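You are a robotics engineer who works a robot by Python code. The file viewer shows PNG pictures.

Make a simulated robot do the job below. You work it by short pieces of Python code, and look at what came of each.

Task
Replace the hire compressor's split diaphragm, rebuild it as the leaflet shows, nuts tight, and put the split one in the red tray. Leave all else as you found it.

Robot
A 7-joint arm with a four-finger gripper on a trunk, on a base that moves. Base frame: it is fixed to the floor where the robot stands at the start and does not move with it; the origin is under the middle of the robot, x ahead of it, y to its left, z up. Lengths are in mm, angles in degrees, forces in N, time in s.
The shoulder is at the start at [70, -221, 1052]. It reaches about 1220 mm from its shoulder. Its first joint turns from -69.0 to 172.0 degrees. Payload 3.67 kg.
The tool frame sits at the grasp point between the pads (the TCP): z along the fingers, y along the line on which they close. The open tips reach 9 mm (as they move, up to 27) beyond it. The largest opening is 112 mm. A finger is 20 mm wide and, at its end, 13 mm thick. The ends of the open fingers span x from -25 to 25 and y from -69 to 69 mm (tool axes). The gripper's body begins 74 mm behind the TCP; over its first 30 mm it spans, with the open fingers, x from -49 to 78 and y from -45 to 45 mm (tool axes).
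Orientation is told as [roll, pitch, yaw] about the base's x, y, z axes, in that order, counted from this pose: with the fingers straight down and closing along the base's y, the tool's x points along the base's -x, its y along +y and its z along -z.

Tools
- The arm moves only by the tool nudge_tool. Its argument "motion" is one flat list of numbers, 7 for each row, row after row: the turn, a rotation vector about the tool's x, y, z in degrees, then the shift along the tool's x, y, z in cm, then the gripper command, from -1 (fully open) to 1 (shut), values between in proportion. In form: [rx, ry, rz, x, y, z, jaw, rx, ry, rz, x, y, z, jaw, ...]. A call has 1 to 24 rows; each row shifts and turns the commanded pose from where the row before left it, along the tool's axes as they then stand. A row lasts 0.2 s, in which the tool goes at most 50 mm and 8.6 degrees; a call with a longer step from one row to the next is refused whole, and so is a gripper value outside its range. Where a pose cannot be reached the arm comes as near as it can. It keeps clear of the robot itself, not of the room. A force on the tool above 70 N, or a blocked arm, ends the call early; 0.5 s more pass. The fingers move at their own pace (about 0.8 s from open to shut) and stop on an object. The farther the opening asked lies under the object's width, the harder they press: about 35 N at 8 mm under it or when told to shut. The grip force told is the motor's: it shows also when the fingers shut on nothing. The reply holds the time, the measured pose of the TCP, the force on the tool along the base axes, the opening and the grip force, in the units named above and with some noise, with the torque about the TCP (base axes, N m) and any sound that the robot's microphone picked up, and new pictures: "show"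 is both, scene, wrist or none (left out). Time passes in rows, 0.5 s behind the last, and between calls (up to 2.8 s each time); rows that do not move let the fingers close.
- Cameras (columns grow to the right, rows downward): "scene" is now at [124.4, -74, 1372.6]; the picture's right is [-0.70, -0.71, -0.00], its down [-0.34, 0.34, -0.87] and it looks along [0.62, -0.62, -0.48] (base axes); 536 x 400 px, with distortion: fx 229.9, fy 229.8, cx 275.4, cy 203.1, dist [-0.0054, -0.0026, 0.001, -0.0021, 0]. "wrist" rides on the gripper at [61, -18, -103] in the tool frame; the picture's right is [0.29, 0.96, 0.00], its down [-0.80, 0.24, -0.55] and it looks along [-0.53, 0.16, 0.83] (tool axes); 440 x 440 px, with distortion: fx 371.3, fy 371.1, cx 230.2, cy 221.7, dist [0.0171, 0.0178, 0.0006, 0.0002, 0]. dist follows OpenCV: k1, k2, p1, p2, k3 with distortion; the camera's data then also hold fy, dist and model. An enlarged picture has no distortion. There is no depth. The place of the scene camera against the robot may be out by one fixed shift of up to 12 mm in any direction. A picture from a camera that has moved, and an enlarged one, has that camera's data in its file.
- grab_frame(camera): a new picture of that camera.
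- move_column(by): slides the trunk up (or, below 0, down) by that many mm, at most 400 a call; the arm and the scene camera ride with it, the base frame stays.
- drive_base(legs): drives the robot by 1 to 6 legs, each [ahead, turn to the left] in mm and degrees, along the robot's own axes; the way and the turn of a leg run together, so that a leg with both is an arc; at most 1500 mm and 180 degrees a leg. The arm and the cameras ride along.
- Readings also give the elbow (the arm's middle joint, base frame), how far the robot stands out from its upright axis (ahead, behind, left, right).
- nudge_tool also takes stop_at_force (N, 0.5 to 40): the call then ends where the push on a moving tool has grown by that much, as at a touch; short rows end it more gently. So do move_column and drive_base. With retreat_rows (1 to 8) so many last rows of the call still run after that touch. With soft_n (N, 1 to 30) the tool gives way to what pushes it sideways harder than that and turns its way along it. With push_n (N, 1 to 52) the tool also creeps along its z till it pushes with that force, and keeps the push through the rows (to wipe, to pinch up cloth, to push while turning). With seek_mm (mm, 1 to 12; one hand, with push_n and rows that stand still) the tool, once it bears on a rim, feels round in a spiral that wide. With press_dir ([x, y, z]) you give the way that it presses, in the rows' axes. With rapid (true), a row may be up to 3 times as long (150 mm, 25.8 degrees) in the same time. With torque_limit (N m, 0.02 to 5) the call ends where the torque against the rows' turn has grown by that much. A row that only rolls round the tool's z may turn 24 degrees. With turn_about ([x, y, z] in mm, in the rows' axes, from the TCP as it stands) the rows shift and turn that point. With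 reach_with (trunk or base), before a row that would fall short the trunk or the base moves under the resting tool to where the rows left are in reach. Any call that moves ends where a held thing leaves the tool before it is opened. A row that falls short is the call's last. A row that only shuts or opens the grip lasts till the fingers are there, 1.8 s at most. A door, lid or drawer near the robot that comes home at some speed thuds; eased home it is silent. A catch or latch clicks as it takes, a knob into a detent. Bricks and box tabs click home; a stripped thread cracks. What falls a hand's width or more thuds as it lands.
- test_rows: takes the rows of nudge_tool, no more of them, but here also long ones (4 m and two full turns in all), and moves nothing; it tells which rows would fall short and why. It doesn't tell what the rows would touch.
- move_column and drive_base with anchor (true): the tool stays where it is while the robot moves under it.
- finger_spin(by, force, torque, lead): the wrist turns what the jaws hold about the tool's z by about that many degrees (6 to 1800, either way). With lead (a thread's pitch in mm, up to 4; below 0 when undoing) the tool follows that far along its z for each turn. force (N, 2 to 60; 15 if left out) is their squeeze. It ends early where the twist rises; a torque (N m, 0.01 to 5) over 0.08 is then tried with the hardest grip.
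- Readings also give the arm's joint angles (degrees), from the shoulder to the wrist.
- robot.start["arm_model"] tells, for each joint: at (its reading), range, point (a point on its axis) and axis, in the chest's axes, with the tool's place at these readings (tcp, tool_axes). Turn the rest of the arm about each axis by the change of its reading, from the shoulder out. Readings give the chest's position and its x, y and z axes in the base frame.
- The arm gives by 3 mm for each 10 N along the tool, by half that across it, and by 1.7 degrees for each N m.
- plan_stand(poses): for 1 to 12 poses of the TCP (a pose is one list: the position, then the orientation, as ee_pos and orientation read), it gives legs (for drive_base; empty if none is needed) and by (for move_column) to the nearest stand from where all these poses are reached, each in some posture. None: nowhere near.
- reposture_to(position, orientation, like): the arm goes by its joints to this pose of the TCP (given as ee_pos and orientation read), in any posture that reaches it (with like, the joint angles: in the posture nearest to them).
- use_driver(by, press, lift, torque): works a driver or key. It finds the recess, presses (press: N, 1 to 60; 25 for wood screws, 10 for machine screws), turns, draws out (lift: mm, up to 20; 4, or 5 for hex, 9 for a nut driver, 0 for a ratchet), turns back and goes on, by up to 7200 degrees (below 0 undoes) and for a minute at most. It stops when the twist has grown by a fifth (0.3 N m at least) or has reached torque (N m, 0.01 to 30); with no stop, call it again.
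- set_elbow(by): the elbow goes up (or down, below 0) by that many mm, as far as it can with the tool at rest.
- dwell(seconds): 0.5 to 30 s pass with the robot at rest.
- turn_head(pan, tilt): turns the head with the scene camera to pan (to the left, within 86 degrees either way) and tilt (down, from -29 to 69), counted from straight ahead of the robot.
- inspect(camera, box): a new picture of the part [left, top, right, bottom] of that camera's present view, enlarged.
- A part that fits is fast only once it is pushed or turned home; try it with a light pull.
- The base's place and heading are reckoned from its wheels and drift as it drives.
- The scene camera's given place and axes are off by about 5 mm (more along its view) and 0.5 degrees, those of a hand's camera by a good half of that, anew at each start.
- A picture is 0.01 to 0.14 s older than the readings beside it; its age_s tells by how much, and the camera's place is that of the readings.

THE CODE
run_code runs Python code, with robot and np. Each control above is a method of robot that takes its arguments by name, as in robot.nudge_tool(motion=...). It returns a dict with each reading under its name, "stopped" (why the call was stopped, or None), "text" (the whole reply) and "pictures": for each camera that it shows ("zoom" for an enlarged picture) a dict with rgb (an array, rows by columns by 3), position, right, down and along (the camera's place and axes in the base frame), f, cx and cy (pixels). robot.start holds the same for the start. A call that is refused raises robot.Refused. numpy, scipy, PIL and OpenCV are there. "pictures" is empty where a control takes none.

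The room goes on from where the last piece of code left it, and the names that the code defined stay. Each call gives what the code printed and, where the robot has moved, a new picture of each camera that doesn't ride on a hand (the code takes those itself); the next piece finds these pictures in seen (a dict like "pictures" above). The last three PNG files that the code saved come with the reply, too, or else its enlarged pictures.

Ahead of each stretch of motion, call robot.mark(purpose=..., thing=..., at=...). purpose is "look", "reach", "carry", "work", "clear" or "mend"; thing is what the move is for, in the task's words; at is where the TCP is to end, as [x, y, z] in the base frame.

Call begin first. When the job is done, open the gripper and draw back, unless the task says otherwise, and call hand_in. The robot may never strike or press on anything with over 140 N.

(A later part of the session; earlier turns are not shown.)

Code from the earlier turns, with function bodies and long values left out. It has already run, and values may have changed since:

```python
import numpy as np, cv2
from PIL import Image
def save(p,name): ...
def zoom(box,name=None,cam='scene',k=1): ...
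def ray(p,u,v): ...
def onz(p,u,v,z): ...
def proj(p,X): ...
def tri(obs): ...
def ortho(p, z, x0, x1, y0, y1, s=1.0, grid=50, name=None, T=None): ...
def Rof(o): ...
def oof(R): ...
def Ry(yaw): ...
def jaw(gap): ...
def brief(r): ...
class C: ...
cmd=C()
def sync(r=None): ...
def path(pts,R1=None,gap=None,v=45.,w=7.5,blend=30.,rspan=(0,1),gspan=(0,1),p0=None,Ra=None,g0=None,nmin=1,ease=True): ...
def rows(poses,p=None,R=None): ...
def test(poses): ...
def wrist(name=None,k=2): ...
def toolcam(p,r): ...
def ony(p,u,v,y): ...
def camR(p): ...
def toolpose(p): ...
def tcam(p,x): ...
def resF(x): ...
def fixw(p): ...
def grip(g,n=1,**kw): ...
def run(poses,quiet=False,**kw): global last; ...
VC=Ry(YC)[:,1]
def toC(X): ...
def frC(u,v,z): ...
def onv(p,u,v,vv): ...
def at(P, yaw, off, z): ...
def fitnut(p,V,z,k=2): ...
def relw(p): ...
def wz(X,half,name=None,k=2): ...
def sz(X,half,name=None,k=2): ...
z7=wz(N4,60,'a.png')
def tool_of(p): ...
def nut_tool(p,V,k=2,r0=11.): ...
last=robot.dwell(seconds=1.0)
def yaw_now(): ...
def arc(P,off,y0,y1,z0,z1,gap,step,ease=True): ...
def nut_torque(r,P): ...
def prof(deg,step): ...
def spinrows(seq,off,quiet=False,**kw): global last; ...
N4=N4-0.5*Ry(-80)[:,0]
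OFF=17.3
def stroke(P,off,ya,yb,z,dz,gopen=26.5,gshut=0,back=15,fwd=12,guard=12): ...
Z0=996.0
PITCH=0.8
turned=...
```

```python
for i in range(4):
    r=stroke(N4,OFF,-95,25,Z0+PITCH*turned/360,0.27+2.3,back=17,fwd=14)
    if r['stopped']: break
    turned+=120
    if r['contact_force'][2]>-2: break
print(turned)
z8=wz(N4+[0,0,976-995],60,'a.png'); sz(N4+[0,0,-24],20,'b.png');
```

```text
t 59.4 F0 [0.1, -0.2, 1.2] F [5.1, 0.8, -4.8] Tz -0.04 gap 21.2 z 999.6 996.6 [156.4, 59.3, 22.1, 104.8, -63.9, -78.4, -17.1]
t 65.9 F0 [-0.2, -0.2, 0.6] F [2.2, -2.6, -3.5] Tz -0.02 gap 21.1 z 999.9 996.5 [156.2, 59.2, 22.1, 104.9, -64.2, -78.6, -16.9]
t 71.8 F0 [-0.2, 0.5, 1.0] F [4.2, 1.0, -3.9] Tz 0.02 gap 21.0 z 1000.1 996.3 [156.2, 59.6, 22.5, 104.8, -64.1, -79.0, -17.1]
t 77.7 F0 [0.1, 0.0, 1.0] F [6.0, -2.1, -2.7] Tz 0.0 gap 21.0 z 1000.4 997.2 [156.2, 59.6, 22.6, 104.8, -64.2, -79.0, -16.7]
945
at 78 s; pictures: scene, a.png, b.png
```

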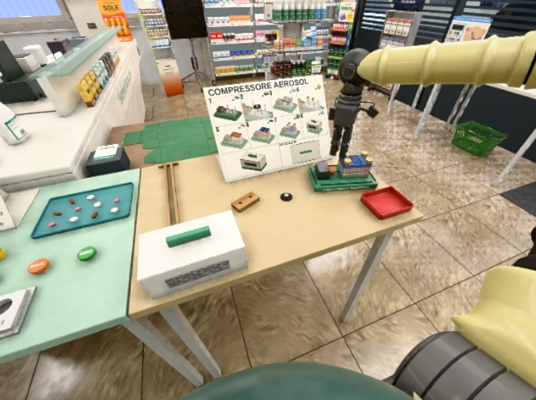

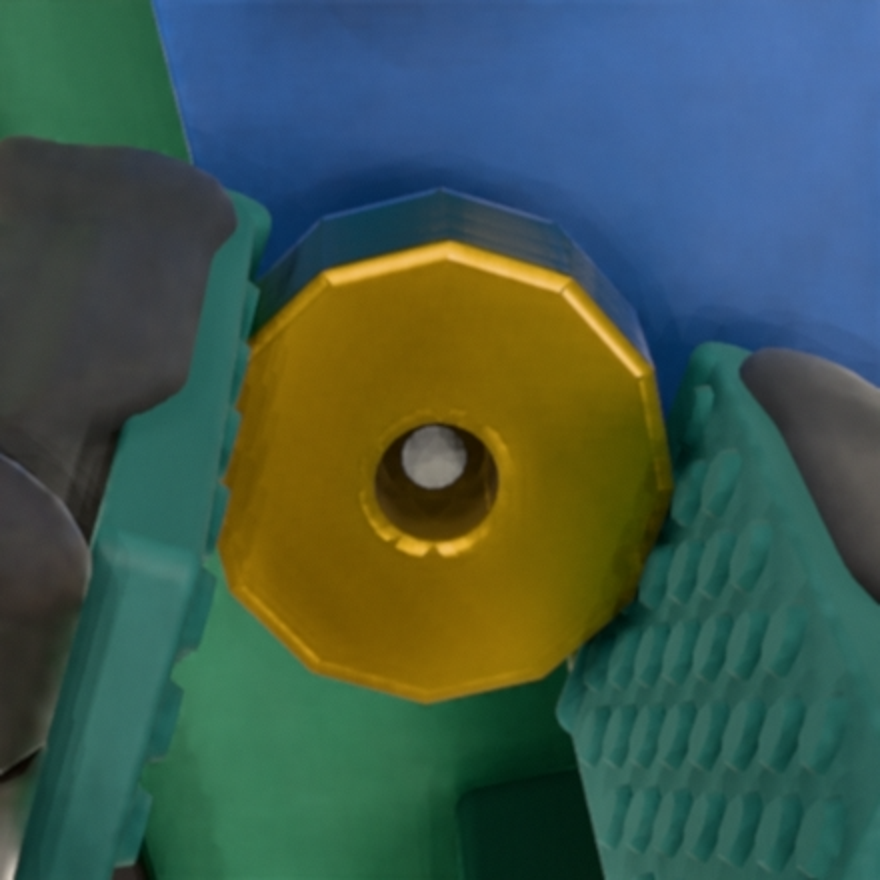

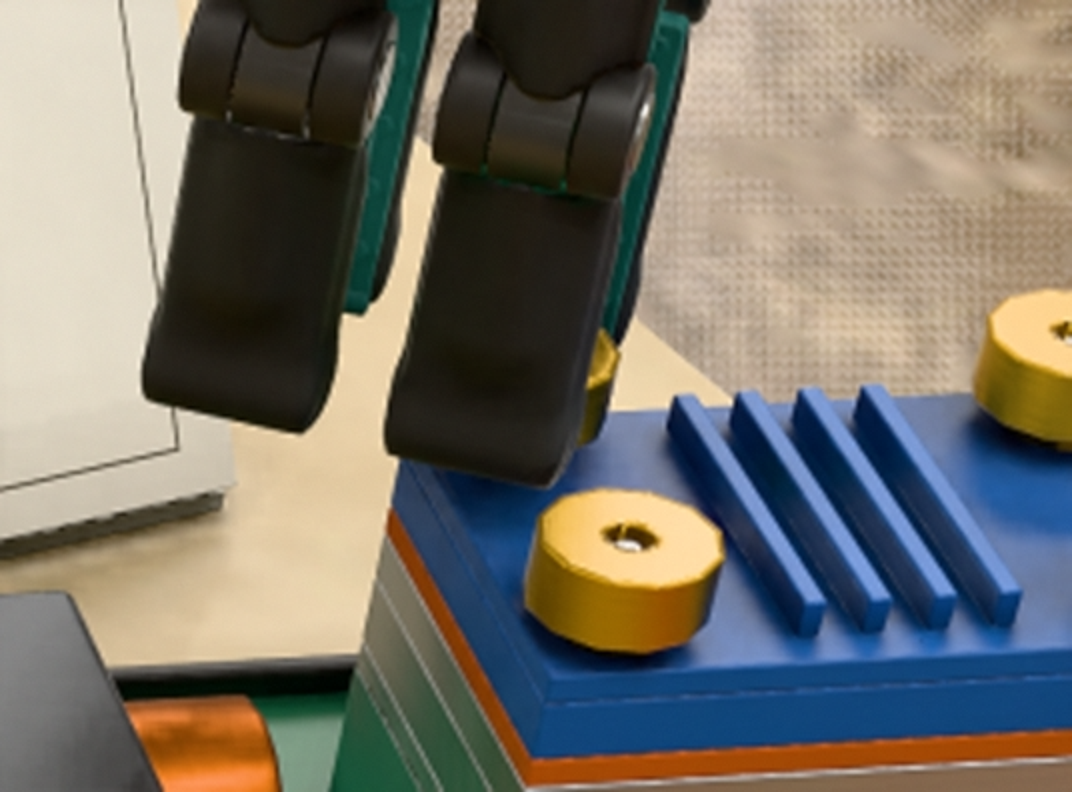

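```python
N4=N4+[0.4,0,0]
for i in range(5):
    r=stroke(N4,OFF,-95,25,Z0+PITCH*turned/360,0.27+2.3,back=17,fwd=14)
    if r['stopped']: break
    turned+=120
    if r['contact_force'][2]>-1.5: break
print(turned)
z8=wz(N4+[0,0,977-995],60,'a.png'); sz(N4+[0,0,-24],20,'b.png');
```

```text
t 83.6 F0 [-0.2, 0.3, -0.1] F [5.3, -0.1, -5.2] Tz -0.03 gap 21.4 z 1000.7 997.7 [156.4, 59.5, 22.3, 104.8, -64.0, -78.7, -17.0]
t 89.5 F0 [-0.3, -0.9, -0.3] F [5.8, -0.5, -3.4] Tz 0.01 gap 21.4 z 1000.9 997.5 [156.3, 59.3, 22.1, 104.7, -63.8, -78.5, -16.7]
t 95.4 F0 [0.4, -0.2, -0.1] F [2.1, -4.1, -4.2] Tz -0.02 gap 21.4 z 1001.2 999.0 [156.4, 59.2, 22.2, 104.8, -64.0, -79.0, -17.1]
t 101.6 F0 [-0.5, -0.6, 0.2] F [1.2, -0.2, -5.3] Tz -0.05 gap 21.0 z 1001.5 999.4 [156.5, 59.2, 22.2, 104.6, -63.8, -78.9, -17.1]
t 107.5 F0 [0.4, -0.7, 0.4] F [4.0, -0.7, -0.4] Tz -0.02 gap 21.2 z 1001.7 1000.6 [156.9, 59.2, 21.9, 104.8, -63.6, -78.7, -17.0]
1545
at 108 s; pictures: scene, a.png, b.png
```

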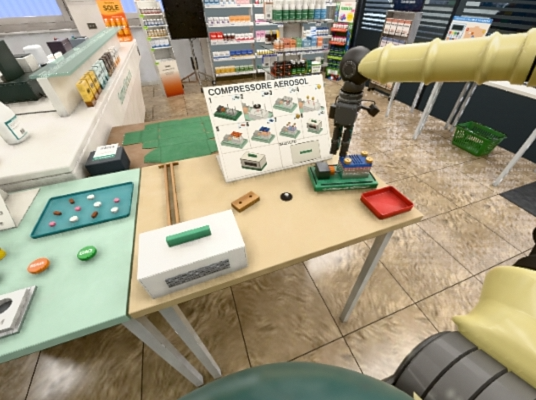

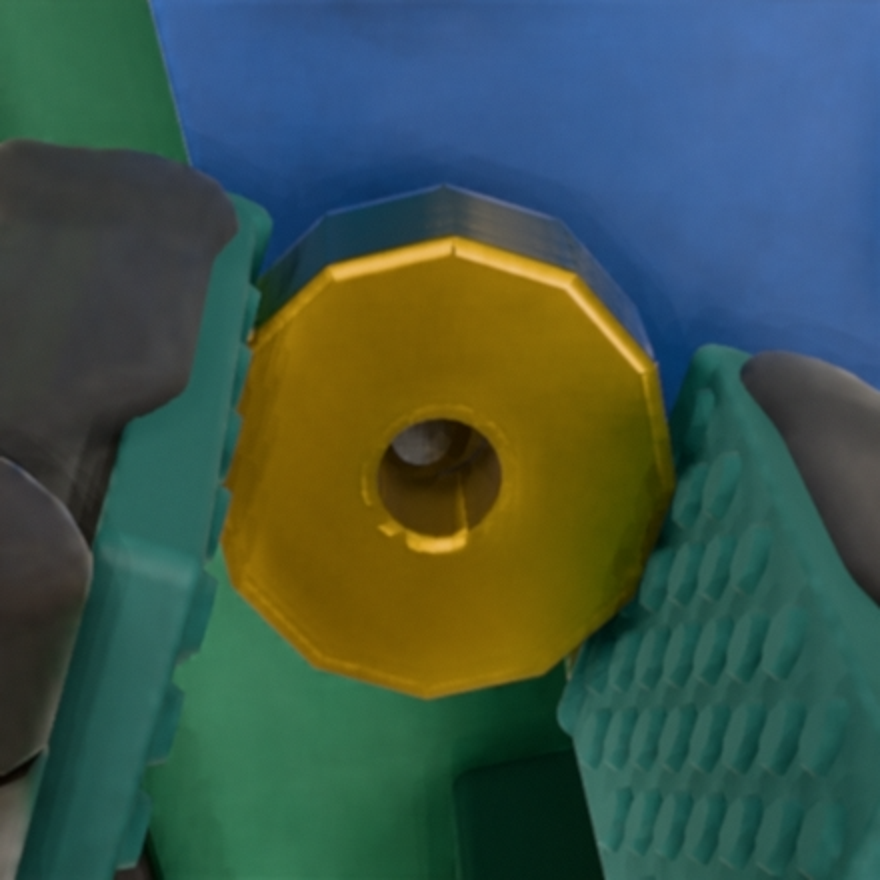

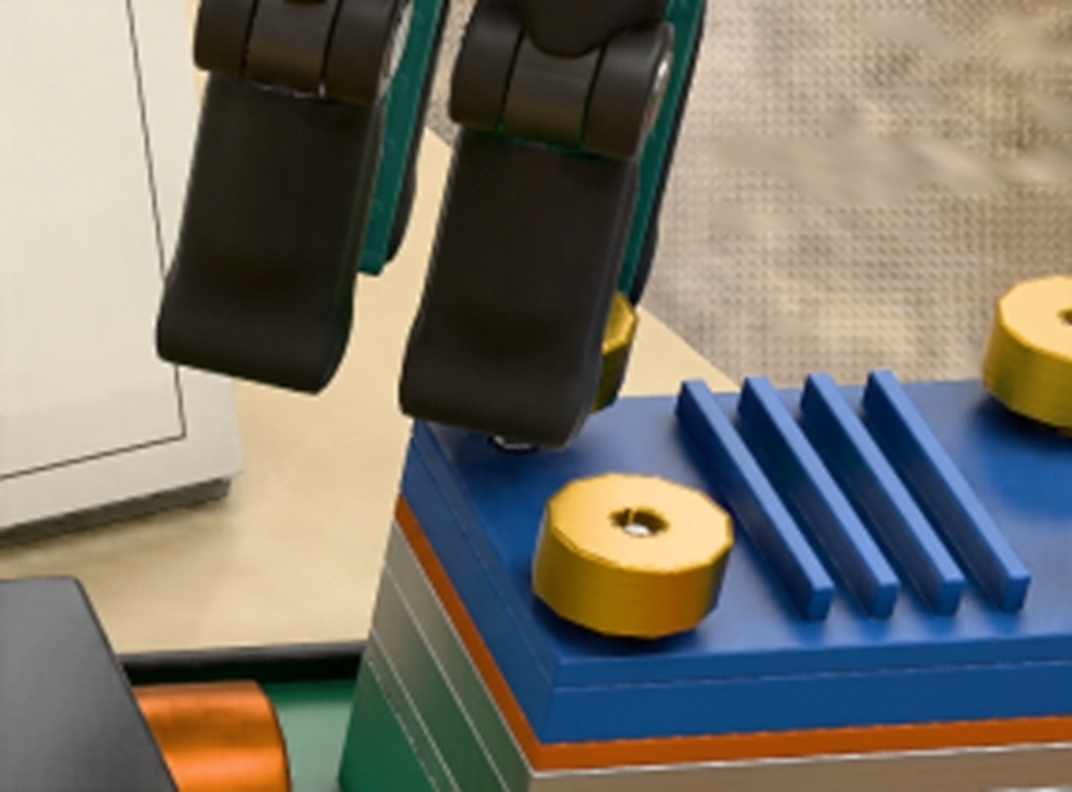

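```python
PARK={4:np.array([710,-485.]),1:np.array([690,-547.]),3:np.array([651,-465.]),2:np.array([630,-527.])}
NUTc={4:N4.copy()}
q,R=at(PARK[4],25,OFF,925)
robot.mark(purpose='carry',thing='the back left nut, to the bench',at=[q[0],q[1],916])
p0=cmd.p+[0.6,-0.2,0]
ps=path([p0+[0,0,12]],v=6,ease=False)
ps+=path([p0+[0,0,36],[q[0],q[1],1020],q],R,blend=[20,50],p0=ps[-1][0])
r=run(ps)
sz([*PARK[4],895],20,'a.png'); zc=sz(frC(35,0,955),20,'b.png'); wz([*PARK[4],904],60,'c.png');
```

```text
t 110.3 pos [723.8, -478.3, 923.4] ori [0.1, -0.2, 24.7] F [0.0, -0.1, 0.1] T [0.03, -0.02, 0.0] gap 21.2 gf 34.1 stop None
    joint angles: [152.2, 49.6, 25.8, 127.6, -65.1, -63.1, 9.3]
    joints allow a turn about the tool's z of: [250.0, -180.0]
    cmd [ 725.68 -477.69  925.  ] meas-cmd [-1.88 -0.61 -1.6 ] [ 0.17 -0.14 -0.3 ] 12 rows
at 110 s; pictures: scene, a.png, b.png, c.png
```

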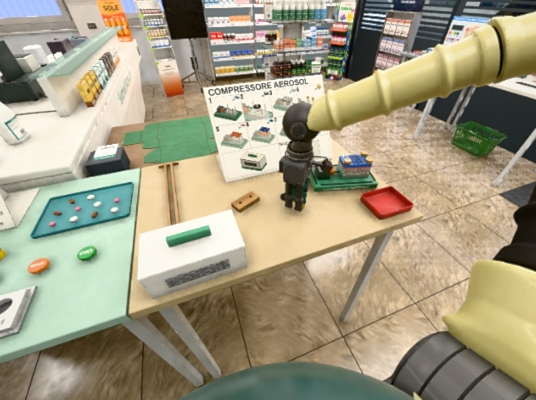

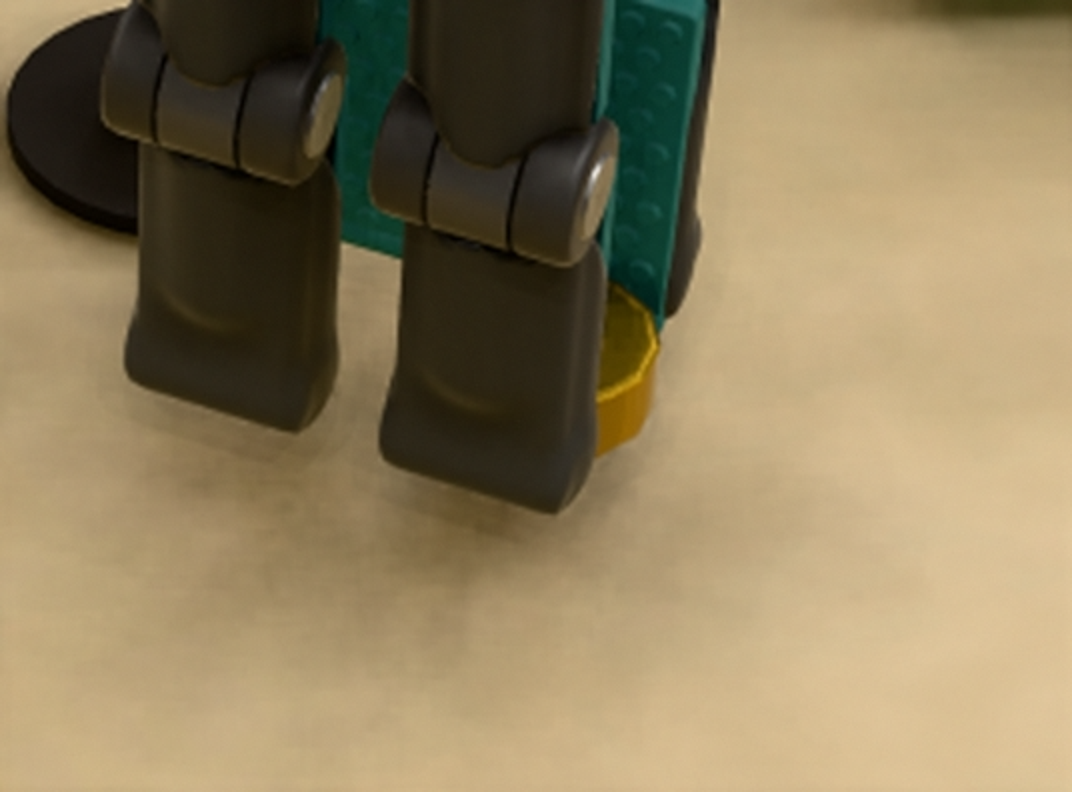

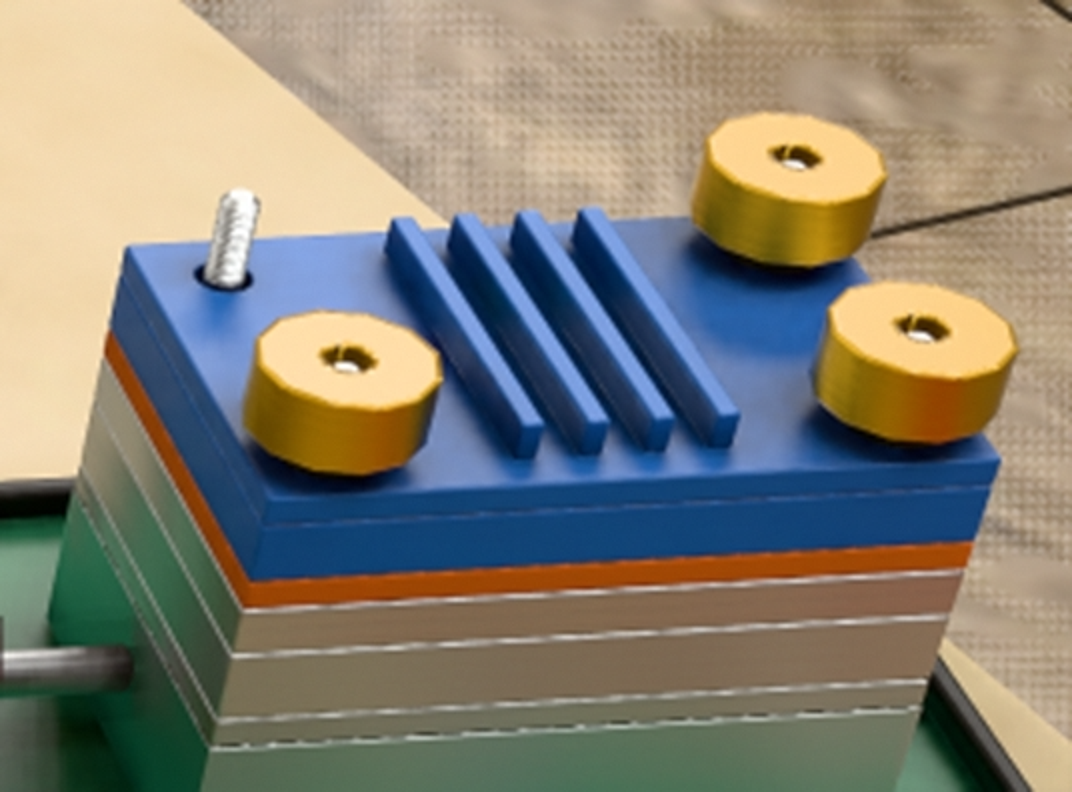

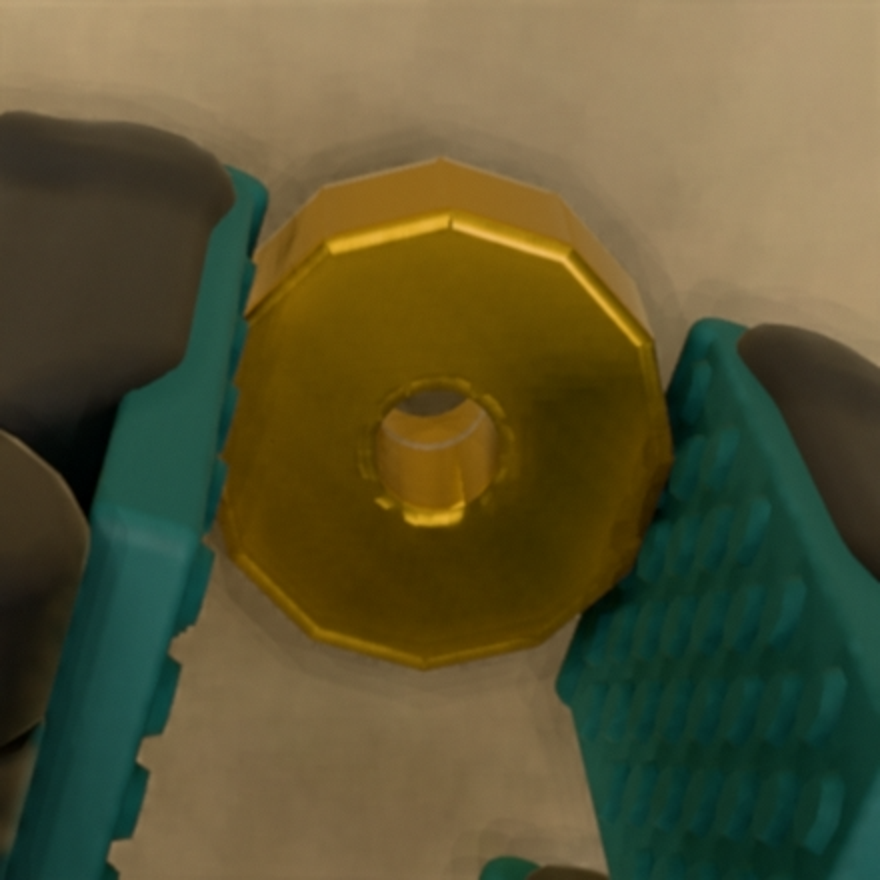

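```python
def touch(dz,f=3,v=3,**kw):
    return run(path([cmd.p+[0,0,-dz]],v=v,ease=False),stop_at_force=f,**kw)
r=touch(15,f=2.5)
if r['stopped']:
    ZP=cmd.p[2]; PARKP={4:(cmd.p.copy(),cmd.R.copy())}
    robot.mark(purpose='clear',thing='the back left nut',at=list(cmd.p+[0,0,30]))
    grip(30,quiet=True); zp4=wz([*PARK[4],ZP-21],60,'a.png')
    N1=NUTc[4]+40*VC
    robot.mark(purpose='reach',thing='the front left nut',at=[N1[0],N1[1],996])
    r=run(path([cmd.p+[0,0,105],[N1[0],N1[1],1026],[N1[0],N1[1],1012]],Ry(25),gap=30,blend=[60,12]))
    z9=wz([N1[0],N1[1],975],50,'b.png')
```

```text
t 112.1 pos [726.2, -477.4, 912.3] ori [0.0, -0.2, 24.7] F [0.0, 0.9, 1.4] T [-0.02, 0.01, -0.04] gap 21.2 gf 35.3 stop stopped in row 6: the force on the tool changed by as much as was asked; the commanded pose now lies on the row's line, as far along as the tool got
    joint angles: [151.2, 49.1, 25.4, 127.7, -65.8, -61.8, 9.7]
    joints allow a turn about the tool's z of: [250.0, -190.0]
    stopped in row 6: the force on the tool changed by as much as was asked; the commanded pose now lies on the row's line, as far along as the tool got
    cmd [ 725.68 -477.69  912.3 ] meas-cmd [0.52 0.29 0.  ] [ 0.08 -0.18 -0.3 ] 6 rows
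t 114.9 pos [704.9, -684.2, 1012.8] ori [0.1, -0.2, 24.7] F [0.3, 0.4, -0.4] T [0.01, -0.03, -0.01] gap 29.5 gf 0.0 stop None
    joint angles: [154.7, 71.9, 35.3, 110.9, -71.5, -91.9, -10.7]
    joints allow a turn about the tool's z of: [270.0, -160.0]
    cmd [ 707.13 -684.53 1012.  ] meas-cmd [-2.23  0.33  0.8 ] [ 0.17 -0.14 -0.3 ] 9 rows
at 115 s; pictures: scene, a.png, b.png
```

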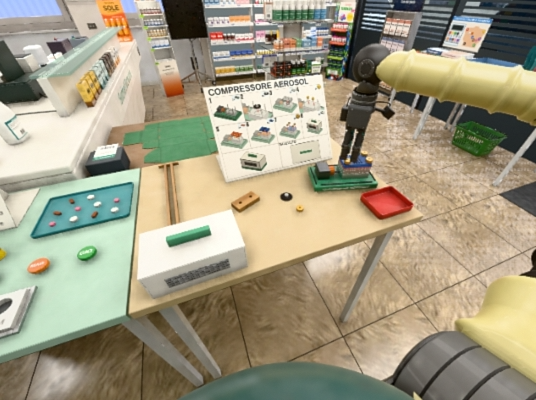

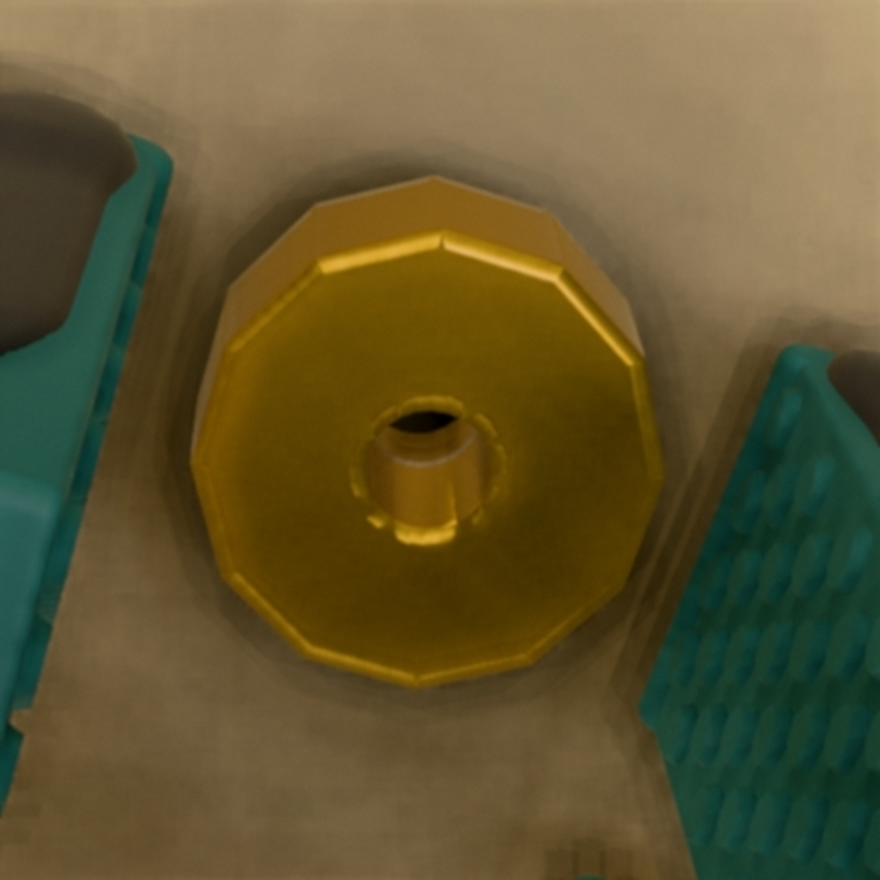

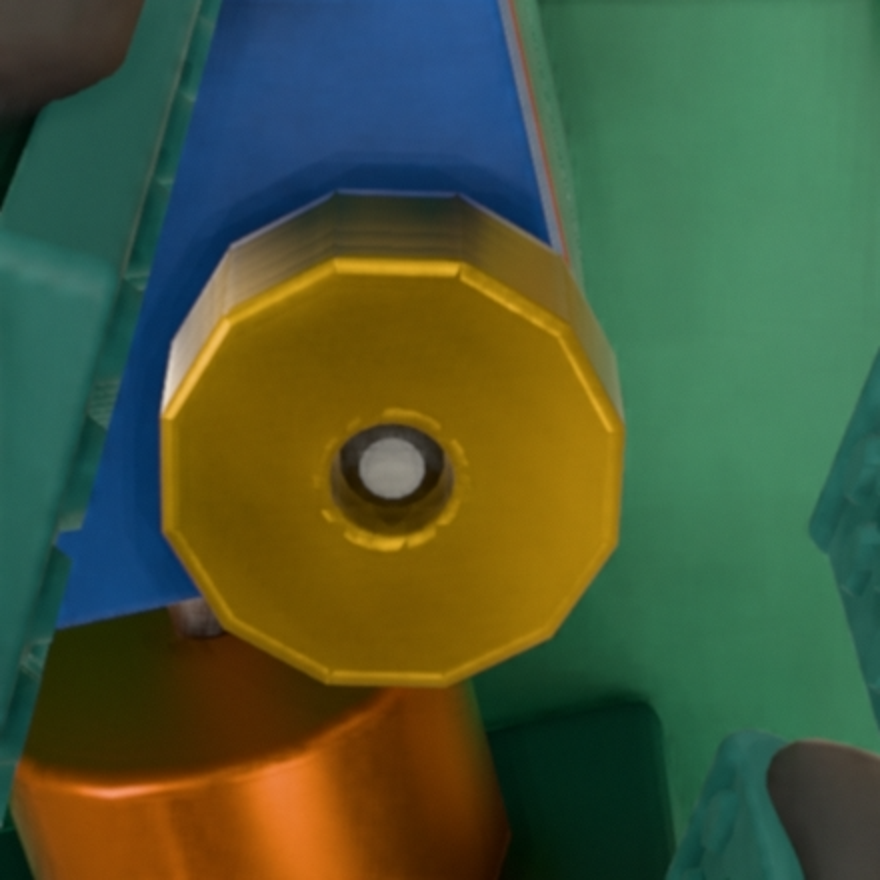

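```python
from scipy.ndimage import map_coordinates, gaussian_filter
from scipy.optimize import minimize
def samp(img,uv): return np.stack([map_coordinates(img[...,c],[uv[:,1],uv[:,0]],order=1,mode='nearest') for c in range(img.shape[2])],1)
def polypts(x,dr):
    a=np.radians(x[3]+15+30*np.arange(12)); n=np.stack([np.cos(a),np.sin(a)],1); t=np.stack([-n[:,1],n[:,0]],1)
    P=np.concatenate([n*(10.625+dr)+t*s for s in (-2.2,-1.1,0,1.1,2.2)])
    return np.c_[P+x[:2],np.full(len(P),x[2])]
def autonut(p,guess,name=None,fixz=False):
    """nut top in the tool frame: x,y,z and the angle of a corner"""
    q=tool_of(p); img=gaussian_filter(p['rgb'].astype(float),(.7,.7,0))
    Y=(np.minimum(img[...,0],img[...,1]*1.4)-img[...,2])[...,None]
    def sc(x,d=.2):
        if fixz: x=np.r_[x[:2],guess[2],x[3]]
        a=samp(Y,proj(q,polypts(x,-d))); b=samp(Y,proj(q,polypts(x,d)))
        return -np.clip(a-b,-15,45).mean()
    best=sorted([(sc(np.array([guess[0]+dx,guess[1]+dy,guess[2],a]),.5),dx,dy,a) for dx in np.arange(-4,4.1,.8) for dy in np.arange(-4,4.1,.8) for a in (0,10,20)])[:4]
    out=[]
    for _,dx,dy,a in best:
        x=np.array([guess[0]+dx,guess[1]+dy,guess[2],a])
        for d in (.45,.18):
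            s=minimize(sc,x,args=(d,),method='Nelder-Mead',options=dict(initial_simplex=x+np.vstack([np.zeros(4),np.diag([.4,.4,1.5,5])]),xatol=.01,fatol=.01)); x=s.x
        out.append((s.fun,x))
    f,x=min(out,key=lambda o:o[0])
    if fixz: x[2]=guess[2]
    x[3]%=30
    if name:
        im=p['rgb'].copy()
        for u,v in proj(q,polypts(x,0)): cv2.circle(im,(int(round(u)),int(round(v))),1,(255,0,0),-1)
        Image.fromarray(im).save(name)
    return x,-f
print(autonut(z7,[17,0,20]), autonut(zp4,[17,0,21]))
print(autonut(z9,[0,0,37],'a.png'), autonut(z9,[0,0,36.8],fixz=True))
print(nut_tool(z9,[(333,256),(463,260),(570,323),(626,429),(618,545),(552,640),(443,689),(324,685),(222,630),(162,531),(162,414),(224,314)]))
print(last['elbow'])
```

```text
(array([17.46,  0.24, 20.67, 14.01]), np.float64(45.0)) (array([15.66, -0.09, 21.2 , 13.85]), np.float64(35.98310802792197))
(array([-3.03, -1.53, 38.18, 27.74]), np.float64(44.894398382393426)) (array([-2.43, -1.64, 36.8 , 29.87]), np.float64(44.13493501047616))
(array([-3.16, -1.36, 38.31]), np.float64(0.10374921209542838))
[230.6, -771.9, 1205.8]
at 115 s; pictures: a.png
```

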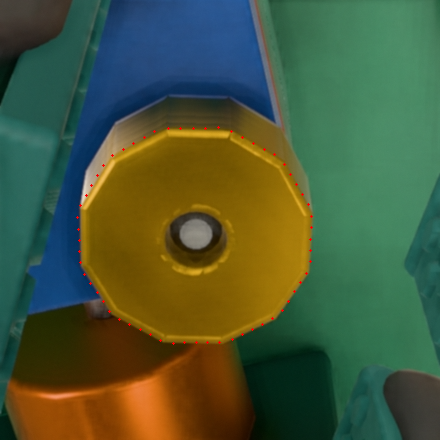

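```python
import inspect as _i
def autonut(p,guess,name=None,fixz=False,span=4):
    q=tool_of(p); img=gaussian_filter(p['rgb'].astype(float),(.7,.7,0))
    Y=(np.minimum(img[...,0],img[...,1]*1.4)-img[...,2])[...,None]
    def sc(x,d=.2):
        if fixz: x=np.r_[x[:2],guess[2],x[3]]
        a=samp(Y,proj(q,polypts(x,-d))); b=samp(Y,proj(q,polypts(x,d)))
        return -np.tanh((a-b)/70).mean()
    g=np.arange(-span,span+.1,.8)
    best=sorted([(sc(np.array([guess[0]+dx,guess[1]+dy,guess[2],a]),.5),dx,dy,a) for dx in g for dy in g for a in (0,10,20)])[:4]
    out=[]
    for _,dx,dy,a in best:
        x=np.array([guess[0]+dx,guess[1]+dy,guess[2],a])
        for d in (.45,.15):
            s=minimize(sc,x,args=(d,),method='Nelder-Mead',options=dict(initial_simplex=x+np.vstack([np.zeros(4),np.diag([.4,.4,1.5,5])]),xatol=.01,fatol=.001)); x=s.x
        out.append((s.fun,x))
    f,x=min(out,key=lambda o:o[0])
    if fixz: x[2]=guess[2]
    x[3]%=30
    if name:
        im=p['rgb'].copy()
        for u,v in proj(q,polypts(x,0)): cv2.circle(im,(int(round(u)),int(round(v))),1,(255,0,0),-1)
        Image.fromarray(im).save(name)
    return x,round(-f,2)
print(autonut(z7,[17,0,20]),autonut(z9,[0,0,37]))
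def seenut(guess,name='a.png',half=58,**kw):
    p=wz(cmd.p+cmd.R@np.array(guess,float),half); x,f=autonut(p,guess,name,**kw); print('nut in hand',x,f); return x
r=run(path([[708.8,-684.3,1004],[708.8,-684.3,995]],Ry(40),gap=26,v=8,blend=4,rspan=(0,.7),gspan=(0,.6)))
x=seenut([0,0,21])
```

```text
(array([17.21,  0.24, 20.95, 14.9 ]), np.float64(0.81)) (array([-3.27, -1.37, 38.7 ,  0.19]), np.float64(0.77))
t 116.1 pos [707.0, -683.1, 995.5] ori [0.1, -0.2, 39.8] F [-0.3, 0.0, -0.1] T [0.0, -0.02, 0.03] gap 26.3 gf 0.1 stop None
    joint angles: [153.1, 72.1, 35.2, 111.4, -72.4, -90.5, -25.4]
    joints allow a turn about the tool's z of: [290.0, -140.0]
    cmd [ 708.8 -684.3  995. ] meas-cmd [-1.8  1.2  0.5] [ 0.21 -0.09 -0.2 ] 5 rows
nut in hand [ 0.21 -1.14 20.72 14.57] 0.73
at 116 s; pictures: scene, a.png
```

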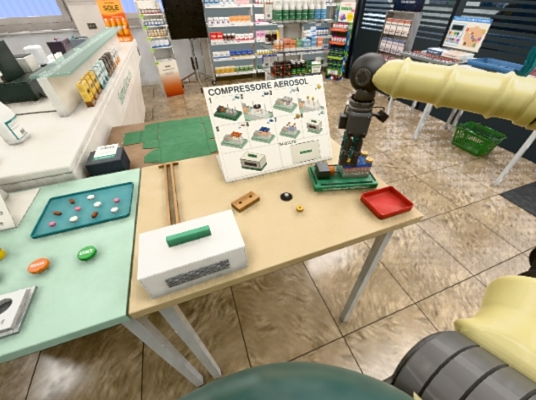

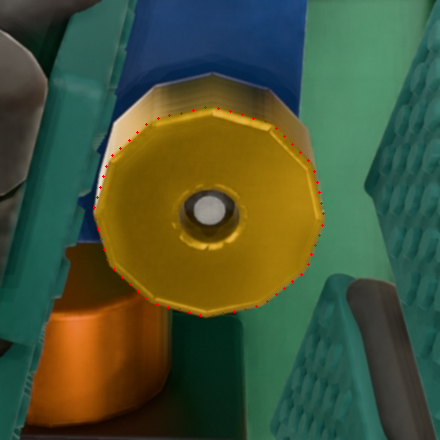

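```python
robot.mark(purpose='work',thing='undo the front left nut',at=list(cmd.p))
q=cmd.p+cmd.R@np.array([0.2,-1.1,0])
r=run([(q,cmd.R,23),(q,cmd.R,14),(q,cmd.R,14),(q,cmd.R,14)])
x=seenut([0,0,21])
```

```text
t 117.2 pos [707.7, -684.6, 995.4] ori [0.0, 0.1, 39.8] F [-2.8, -0.2, 1.4] T [-0.06, 0.03, 0.02] gap 18.9 gf 16.3 stop None
    mean force: [-1.89, 0.6, 0.95]
    joint angles: [153.1, 71.9, 35.1, 111.3, -72.6, -90.5, -25.4]
    joints allow a turn about the tool's z of: [290.0, -140.0]
    cmd [ 709.35 -685.27  995.  ] meas-cmd [-1.65  0.67  0.4 ] [-0.06  0.08 -0.2 ] 4 rows
nut in hand [ 0.05 -0.2  20.78 14.6 ] 0.51
at 117 s; pictures: scene, a.png
```

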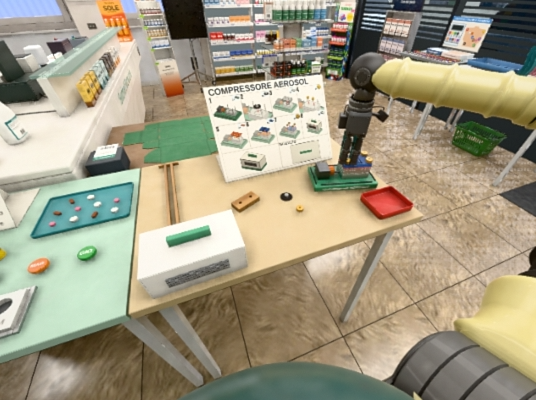

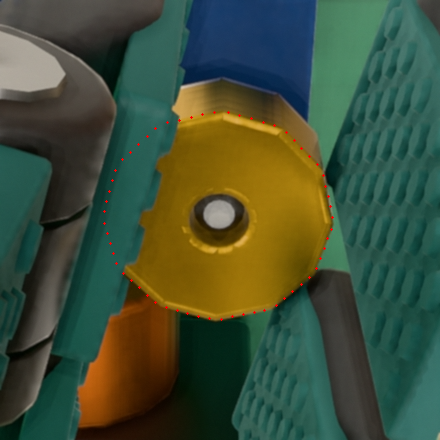

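```python
r=robot.finger_spin(by=-360,force=20,torque=0.3,lead=-0.8); last=r; brief(r)
cmd.R=Ry(r['orientation'][2])
x=seenut([0,0,21]); sz(frC(35,0,955),22,'b.png',k=1);
```

```text
t 148.8 pos [708.0, -684.8, 995.1] ori [0.3, 0.0, 40.3] F [-0.4, -0.5, -0.3] T [-0.03, -0.01, 0.04] gap 28.5 gf 0.1 stop None
    mean force: [0.27, 0.4, 0.11]
    joint angles: [168.4, 39.6, -4.7, 111.2, -44.5, -59.6, -45.3]
    fingers rolled: -360.0
    strokes: 4
nut in hand [-0.4  -0.19 21.02 15.75] 0.77
at 149 s; pictures: scene, a.png, b.png
```

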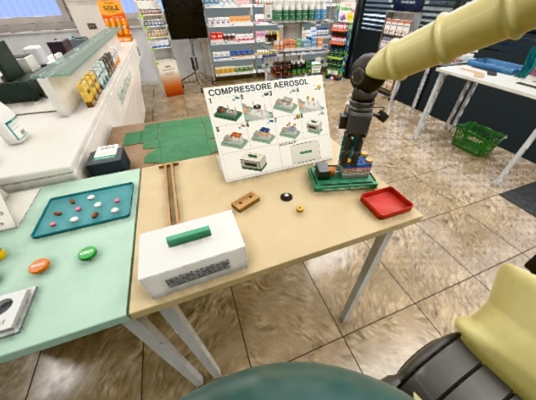

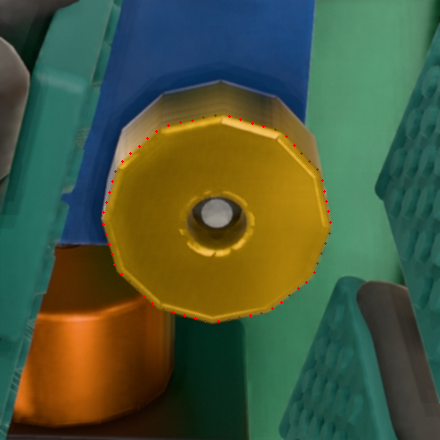

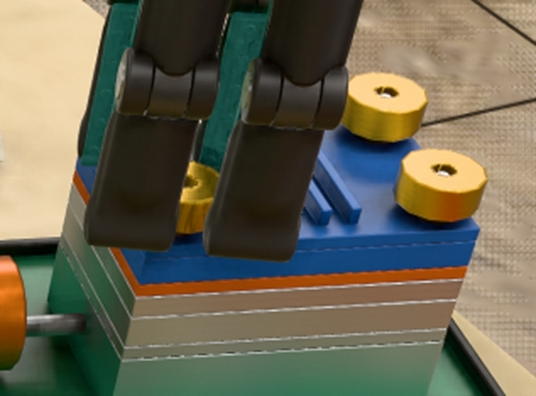

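```python
cmd.p=cmd.p+[0,0,.8]; cmd.R=Ry(40); cmd.g=28.5
N1=cmd.p+cmd.R@np.array([-.2,-.15,0]); turned=360; Z1=995.
def yaw_now():
    y=oof(cmd.R)[2]; return y
r=run([(*at(N1,40,0,cmd.p[2]),13)]*2+arc(N1,0,40,160,cmd.p[2],cmd.p[2]+.27,13,18),rapid=True,stop_at_force=15); turned+=120
def stroke2(P,off,y,ya,yb,z,dz,gopen=25,gshut=13,back=23,fwd=21,guard=12):
    """from yaw y: open, swing back to ya, shut, turn to yb"""
    ps=[(cmd.p.copy(),cmd.R.copy(),gopen)]+arc(P,off,y,ya,cmd.p[2],z,gopen,back)
    r=run(ps,quiet=True,rapid=True,stop_at_force=guard)
    if r['stopped']: return r
    f0=r['contact_force']; j0=r['joint angles']
    ps=[(cmd.p.copy(),cmd.R.copy(),gshut)]+arc(P,off,ya,yb,z,z+dz,gshut,fwd)
    r=run(ps,quiet=True,rapid=True,stop_at_force=guard+6)
    print('t',r['t'],'F0',f0,'F',r['contact_force'],'Tz',round(nut_torque(r,P),2),'gap',r['finger_gap'],'z',round(cmd.p[2],1),r['ee_pos'],j0,r['joint angles'])
    return r
if not r['stopped']:
    r=stroke2(N1,0,160,-170,160,Z1+PITCH*turned/360,.73); turned+=330
x=seenut([0,0,21])
```

```text
t 151.6 pos [707.7, -684.5, 995.6] ori [-0.1, -0.2, 160.7] F [-0.7, 1.5, 0.8] T [-0.06, 0.1, 0.0] gap 18.9 gf 20.6 stop None
    joint angles: [164.0, 63.5, 17.6, 111.1, -65.8, -81.2, -150.1]
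    joints allow a turn about the tool's z of: [360.0, -20.0]
    cmd [ 709.6  -685.26  996.07] meas-cmd [-1.9   0.76 -0.47] [0.16 0.15 0.7 ] 10 rows
t 160.0 F0 [0.9, 0.3, 0.0] F [-2.4, 0.5, 2.6] Tz -0.02 gap 18.8 z 996.8 [707.4, -685.5, 997.5] [157.9, 5.9, -28.4, 111.3, 8.0, -46.9, 119.4] [158.4, 69.1, 27.4, 111.2, -70.1, -87.1, -147.4]
nut in hand [-0.48  0.02 21.86 14.65] 0.44
at 160 s; pictures: scene, a.png
```

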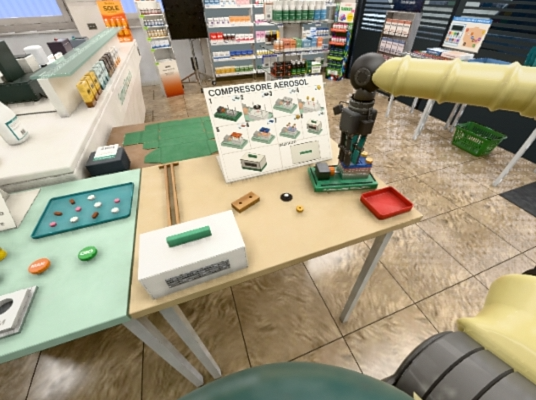

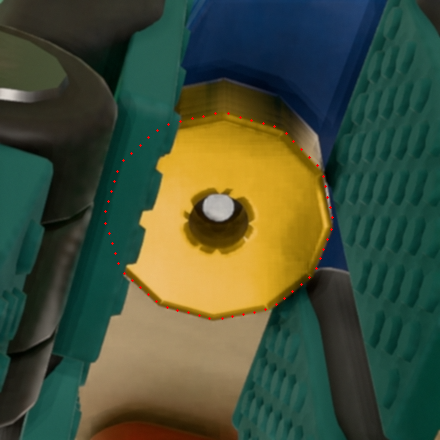

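```python
r=stroke2(N1,0,160,-170,160,Z1+PITCH*turned/360,.73); turned+=330
if not r['stopped']:
    r=stroke2(N1,0,160,-170,160,Z1+PITCH*turned/360,.73+2.5); turned+=330
print(turned); x=seenut([0,0,21])
```

```text
t 168.6 F0 [0.1, -0.2, -0.4] F [-1.9, 0.9, 3.9] Tz -0.02 gap 18.8 z 997.5 [707.9, -683.6, 997.3] [166.1, 27.5, -12.7, 111.2, -29.5, -51.7, 152.3] [154.5, 71.3, 33.2, 111.2, -71.8, -90.0, -146.4]
t 178.6 F0 [-0.5, -0.1, 0.9] F [-0.2, -0.5, -1.0] Tz 0.03 gap 18.8 z 1000.8 [709.0, -682.4, 998.3] [167.5, 33.9, -8.4, 111.2, -37.6, -55.7, 159.3] [152.9, 72.0, 35.4, 111.2, -72.3, -90.8, -146.1]
1470
nut in hand [-0.74  0.22 21.53 18.24] 0.44
at 179 s; pictures: scene, a.png
```

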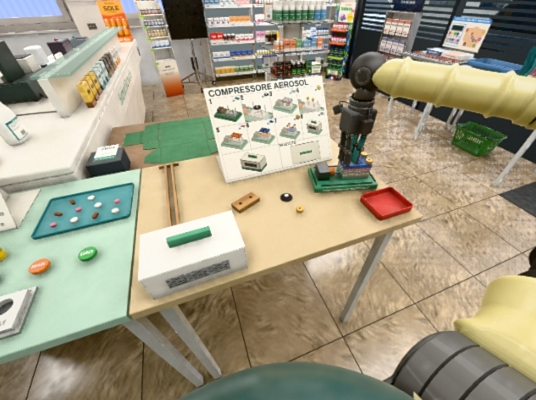

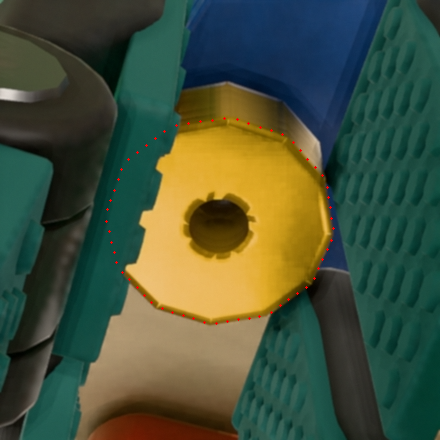

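```python
def park_nut(i,yaw,off,zt=1022):
    q,R=at(PARK[i],yaw,off,919)
    r=run(path([cmd.p+[0,0,zt+6-cmd.p[2]],[q[0],q[1],zt-5],q],R,blend=[12,50],rspan=(.1,.9)),quiet=True)
    r=touch(12,f=2.5)
    assert r['stopped']
    PARKP[i]=(cmd.p.copy(),cmd.R.copy())
    robot.mark(purpose='clear',thing='the nut just set down',at=list(cmd.p+[0,0,30]))
    grip(30,quiet=True)
    x=seenut([off,0,21],'a.png'); PARKX[i]=(cmd.p+cmd.R@x[:3],x,np.array(last['ee_pos']))
PARKX={}
robot.mark(purpose='carry',thing='the front left nut, to the bench',at=[*PARK[1],912])
r=run(path([cmd.p+[0,0,10]],v=4,ease=False),stop_at_force=6)
if not r['stopped']:
    NUTc[1]=N1.copy()
    park_nut(1,70,0)
```

```text
t 180.1 pos [708.3, -685.6, 1008.3] ori [-0.2, -0.3, 160.1] F [-0.1, 0.2, -1.7] T [0.02, 0.0, 0.02] gap 18.8 gf 19.9 stop None
    joint angles: [153.5, 71.7, 35.6, 110.8, -71.7, -91.4, -145.9]
    joints allow a turn about the tool's z of: [360.0, -20.0]
    cmd [ 709.6  -685.26 1010.76] meas-cmd [-1.3  -0.34 -2.46] [0.29 0.21 0.1 ] 3 rows
t 185.0 pos [688.5, -546.6, 911.6] ori [0.2, -0.2, 70.3] F [0.6, -0.1, -0.6] T [-0.04, 0.0, 0.02] gap 18.8 gf 19.4 stop stopped in row 3: the force on the tool changed by as much as was asked; the commanded pose now lies on the row's line, as far along as the tool got
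    joint angles: [150.0, 66.3, 30.5, 127.4, -74.2, -76.6, -39.1]
    joints allow a turn about the tool's z of: [310.0, -130.0]
    stopped in row 3: the force on the tool changed by as much as was asked; the commanded pose now lies on the row's line, as far along as the tool got
    cmd [ 690.  -547.   911.6] meas-cmd [-1.5  0.4  0. ] [0.26 0.12 0.3 ] 4 rows
nut in hand [-0.25 -0.25 21.01 17.85] 0.37
at 186 s; pictures: scene, a.png
```

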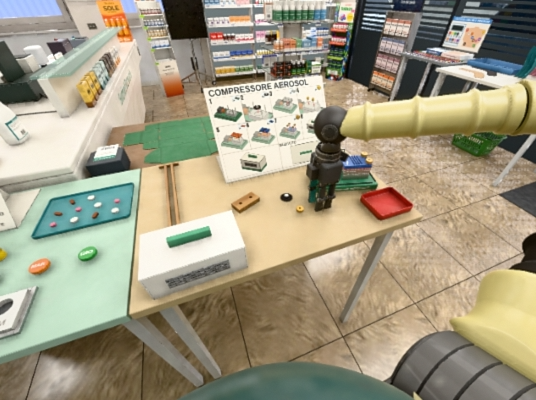

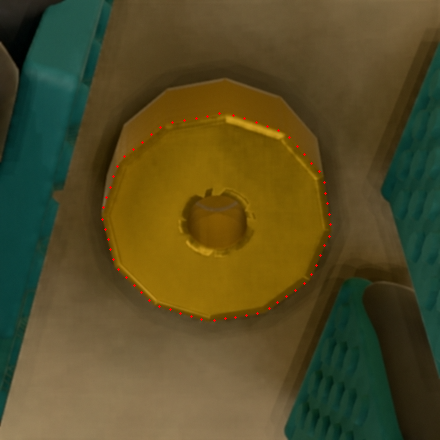

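```python
N3=np.array([701.7,-764.8,975]); OFF=17.3
q,R=at(N3,-80,OFF,1012)
robot.mark(purpose='reach',thing='the back right nut',at=[q[0],q[1],996])
r=run(path([cmd.p+[0,0,125],[q[0],q[1],1030],q],R,gap=28,blend=[60,14],rspan=(.1,.95),w=8.5))
x=seenut([OFF,0,38],half=52)
```

```text
t 190.8 pos [702.9, -781.4, 1012.5] ori [0.1, 0.2, -79.8] F [-0.3, 0.1, 0.0] T [0.0, -0.01, -0.04] gap 28.8 gf 0.1 stop None
    joint angles: [157.5, 72.5, 29.0, 101.0, -72.9, -92.1, 82.5]
    joints allow a turn about the tool's z of: [90.0, -250.0]
    cmd [ 704.7  -781.84 1012.  ] meas-cmd [-1.8   0.44  0.5 ] [ 0.21 -0.06  0.2 ] 23 rows
nut in hand [16.33  0.29 38.46 15.12] 0.87
at 191 s; pictures: scene, a.png
```

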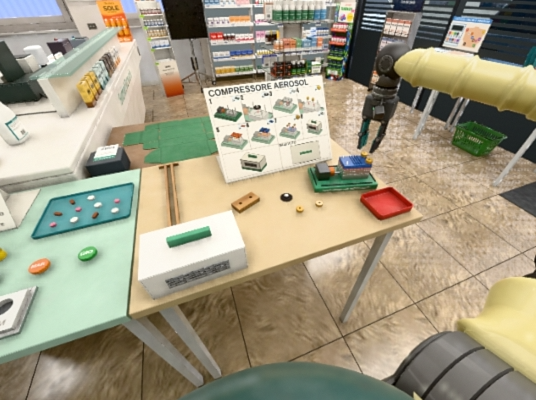

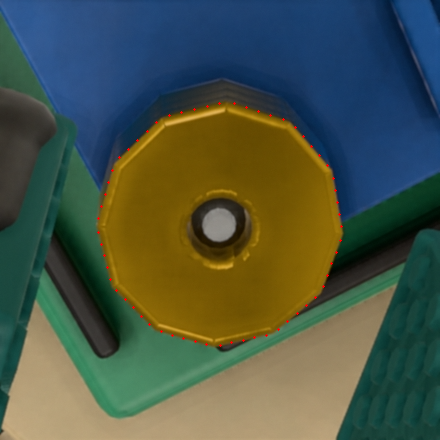

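```python
N3=cmd.p+cmd.R@np.array([16.5,0.3,0])
q,R=at(N3,-80,OFF,995)
r=run(path([q],R,gap=26,v=8))
x=seenut([OFF,0,21])
```

```text
t 191.9 pos [702.0, -782.0, 993.5] ori [0.2, 0.3, -79.8] F [0.0, -0.3, -0.5] T [0.01, 0.01, 0.01] gap 25.4 gf 0.2 stop None
    joint angles: [156.2, 73.2, 29.1, 101.4, -73.8, -91.1, 82.6]
    joints allow a turn about the tool's z of: [90.0, -250.0]
    cmd [ 705.14 -782.57  995.  ] meas-cmd [-3.14  0.57 -1.5 ] [ 0.33 -0.14  0.2 ] 4 rows
nut in hand [17.66 -0.12 21.17 14.98] 0.8
at 192 s; pictures: scene, a.png
```

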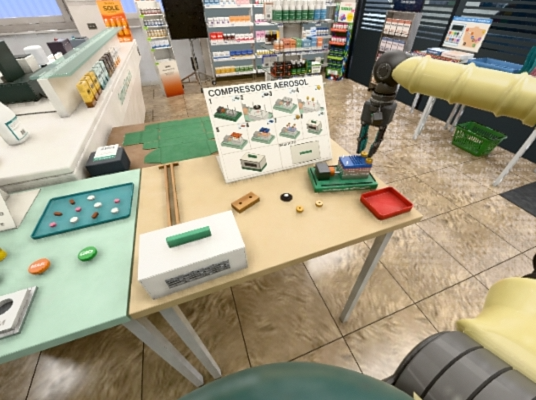

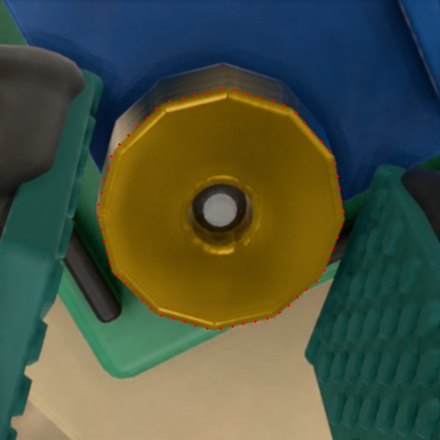

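```python
OFF=17.6; N3=cmd.p+cmd.R@np.array([OFF,-0.1,0]); Z3=995.
robot.mark(purpose='work',thing='undo the back right nut',at=list(at(N3,60,OFF,1000)[0]))
r=run([(*at(N3,-80,OFF,Z3),0)]+arc(N3,OFF,-80,25,Z3,Z3+.25,0,8.5),stop_at_force=20); turned=105
for i in range(5):
    if r['stopped']: break
    F=np.array(r['contact_force']); N3=N3+np.r_[0.04*F[:2],0]
    r=stroke(N3,OFF,-95,25,Z3+PITCH*turned/360,0.27,back=17,fwd=14); turned+=120
print(turned); x=seenut([OFF,0,21])
```

```text
t 195.4 pos [716.2, -756.7, 995.0] ori [0.0, 0.0, 25.4] F [2.1, -2.7, 0.2] T [-0.06, -0.06, 0.03] gap 21.0 gf 35.3 stop None
    joint angles: [150.1, 73.1, 36.4, 103.1, -74.6, -91.8, -19.0]
    joints allow a turn about the tool's z of: [290.0, -150.0]
    cmd [ 717.93 -757.82  995.25] meas-cmd [-1.73  1.12 -0.25] [0.  0.  0.4] 15 rows
t 201.6 F0 [0.6, -0.2, 0.1] F [0.1, -0.4, -1.5] Tz -0.01 gap 21.1 z 995.5 995.3 [150.9, 72.8, 35.5, 103.0, -74.2, -91.8, -19.1]
t 207.9 F0 [0.3, 0.1, -0.7] F [2.4, 0.7, 1.8] Tz -0.01 gap 21.2 z 995.8 994.1 [150.4, 72.9, 36.1, 102.9, -74.3, -91.9, -19.1]
t 213.8 F0 [-0.2, -0.4, -0.6] F [-4.9, -2.7, 2.1] Tz 0.01 gap 21.2 z 996.0 995.4 [150.7, 72.9, 35.8, 103.0, -74.4, -92.0, -19.1]
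t 220.4 F0 [0.3, 0.5, 0.5] F [-2.1, 0.3, 3.6] Tz -0.02 gap 21.1 z 996.3 995.7 [148.5, 73.7, 38.8, 102.9, -75.0, -93.2, -18.9]
t 226.3 F0 [-0.7, 0.5, -0.3] F [0.6, -0.1, -0.5] Tz -0.02 gap 21.5 z 996.6 994.6 [148.6, 73.9, 38.7, 103.1, -75.2, -92.9, -18.8]
705
nut in hand [16.98 -0.02 19.83 15.39] 0.71
at 226 s; pictures: scene, a.png
```

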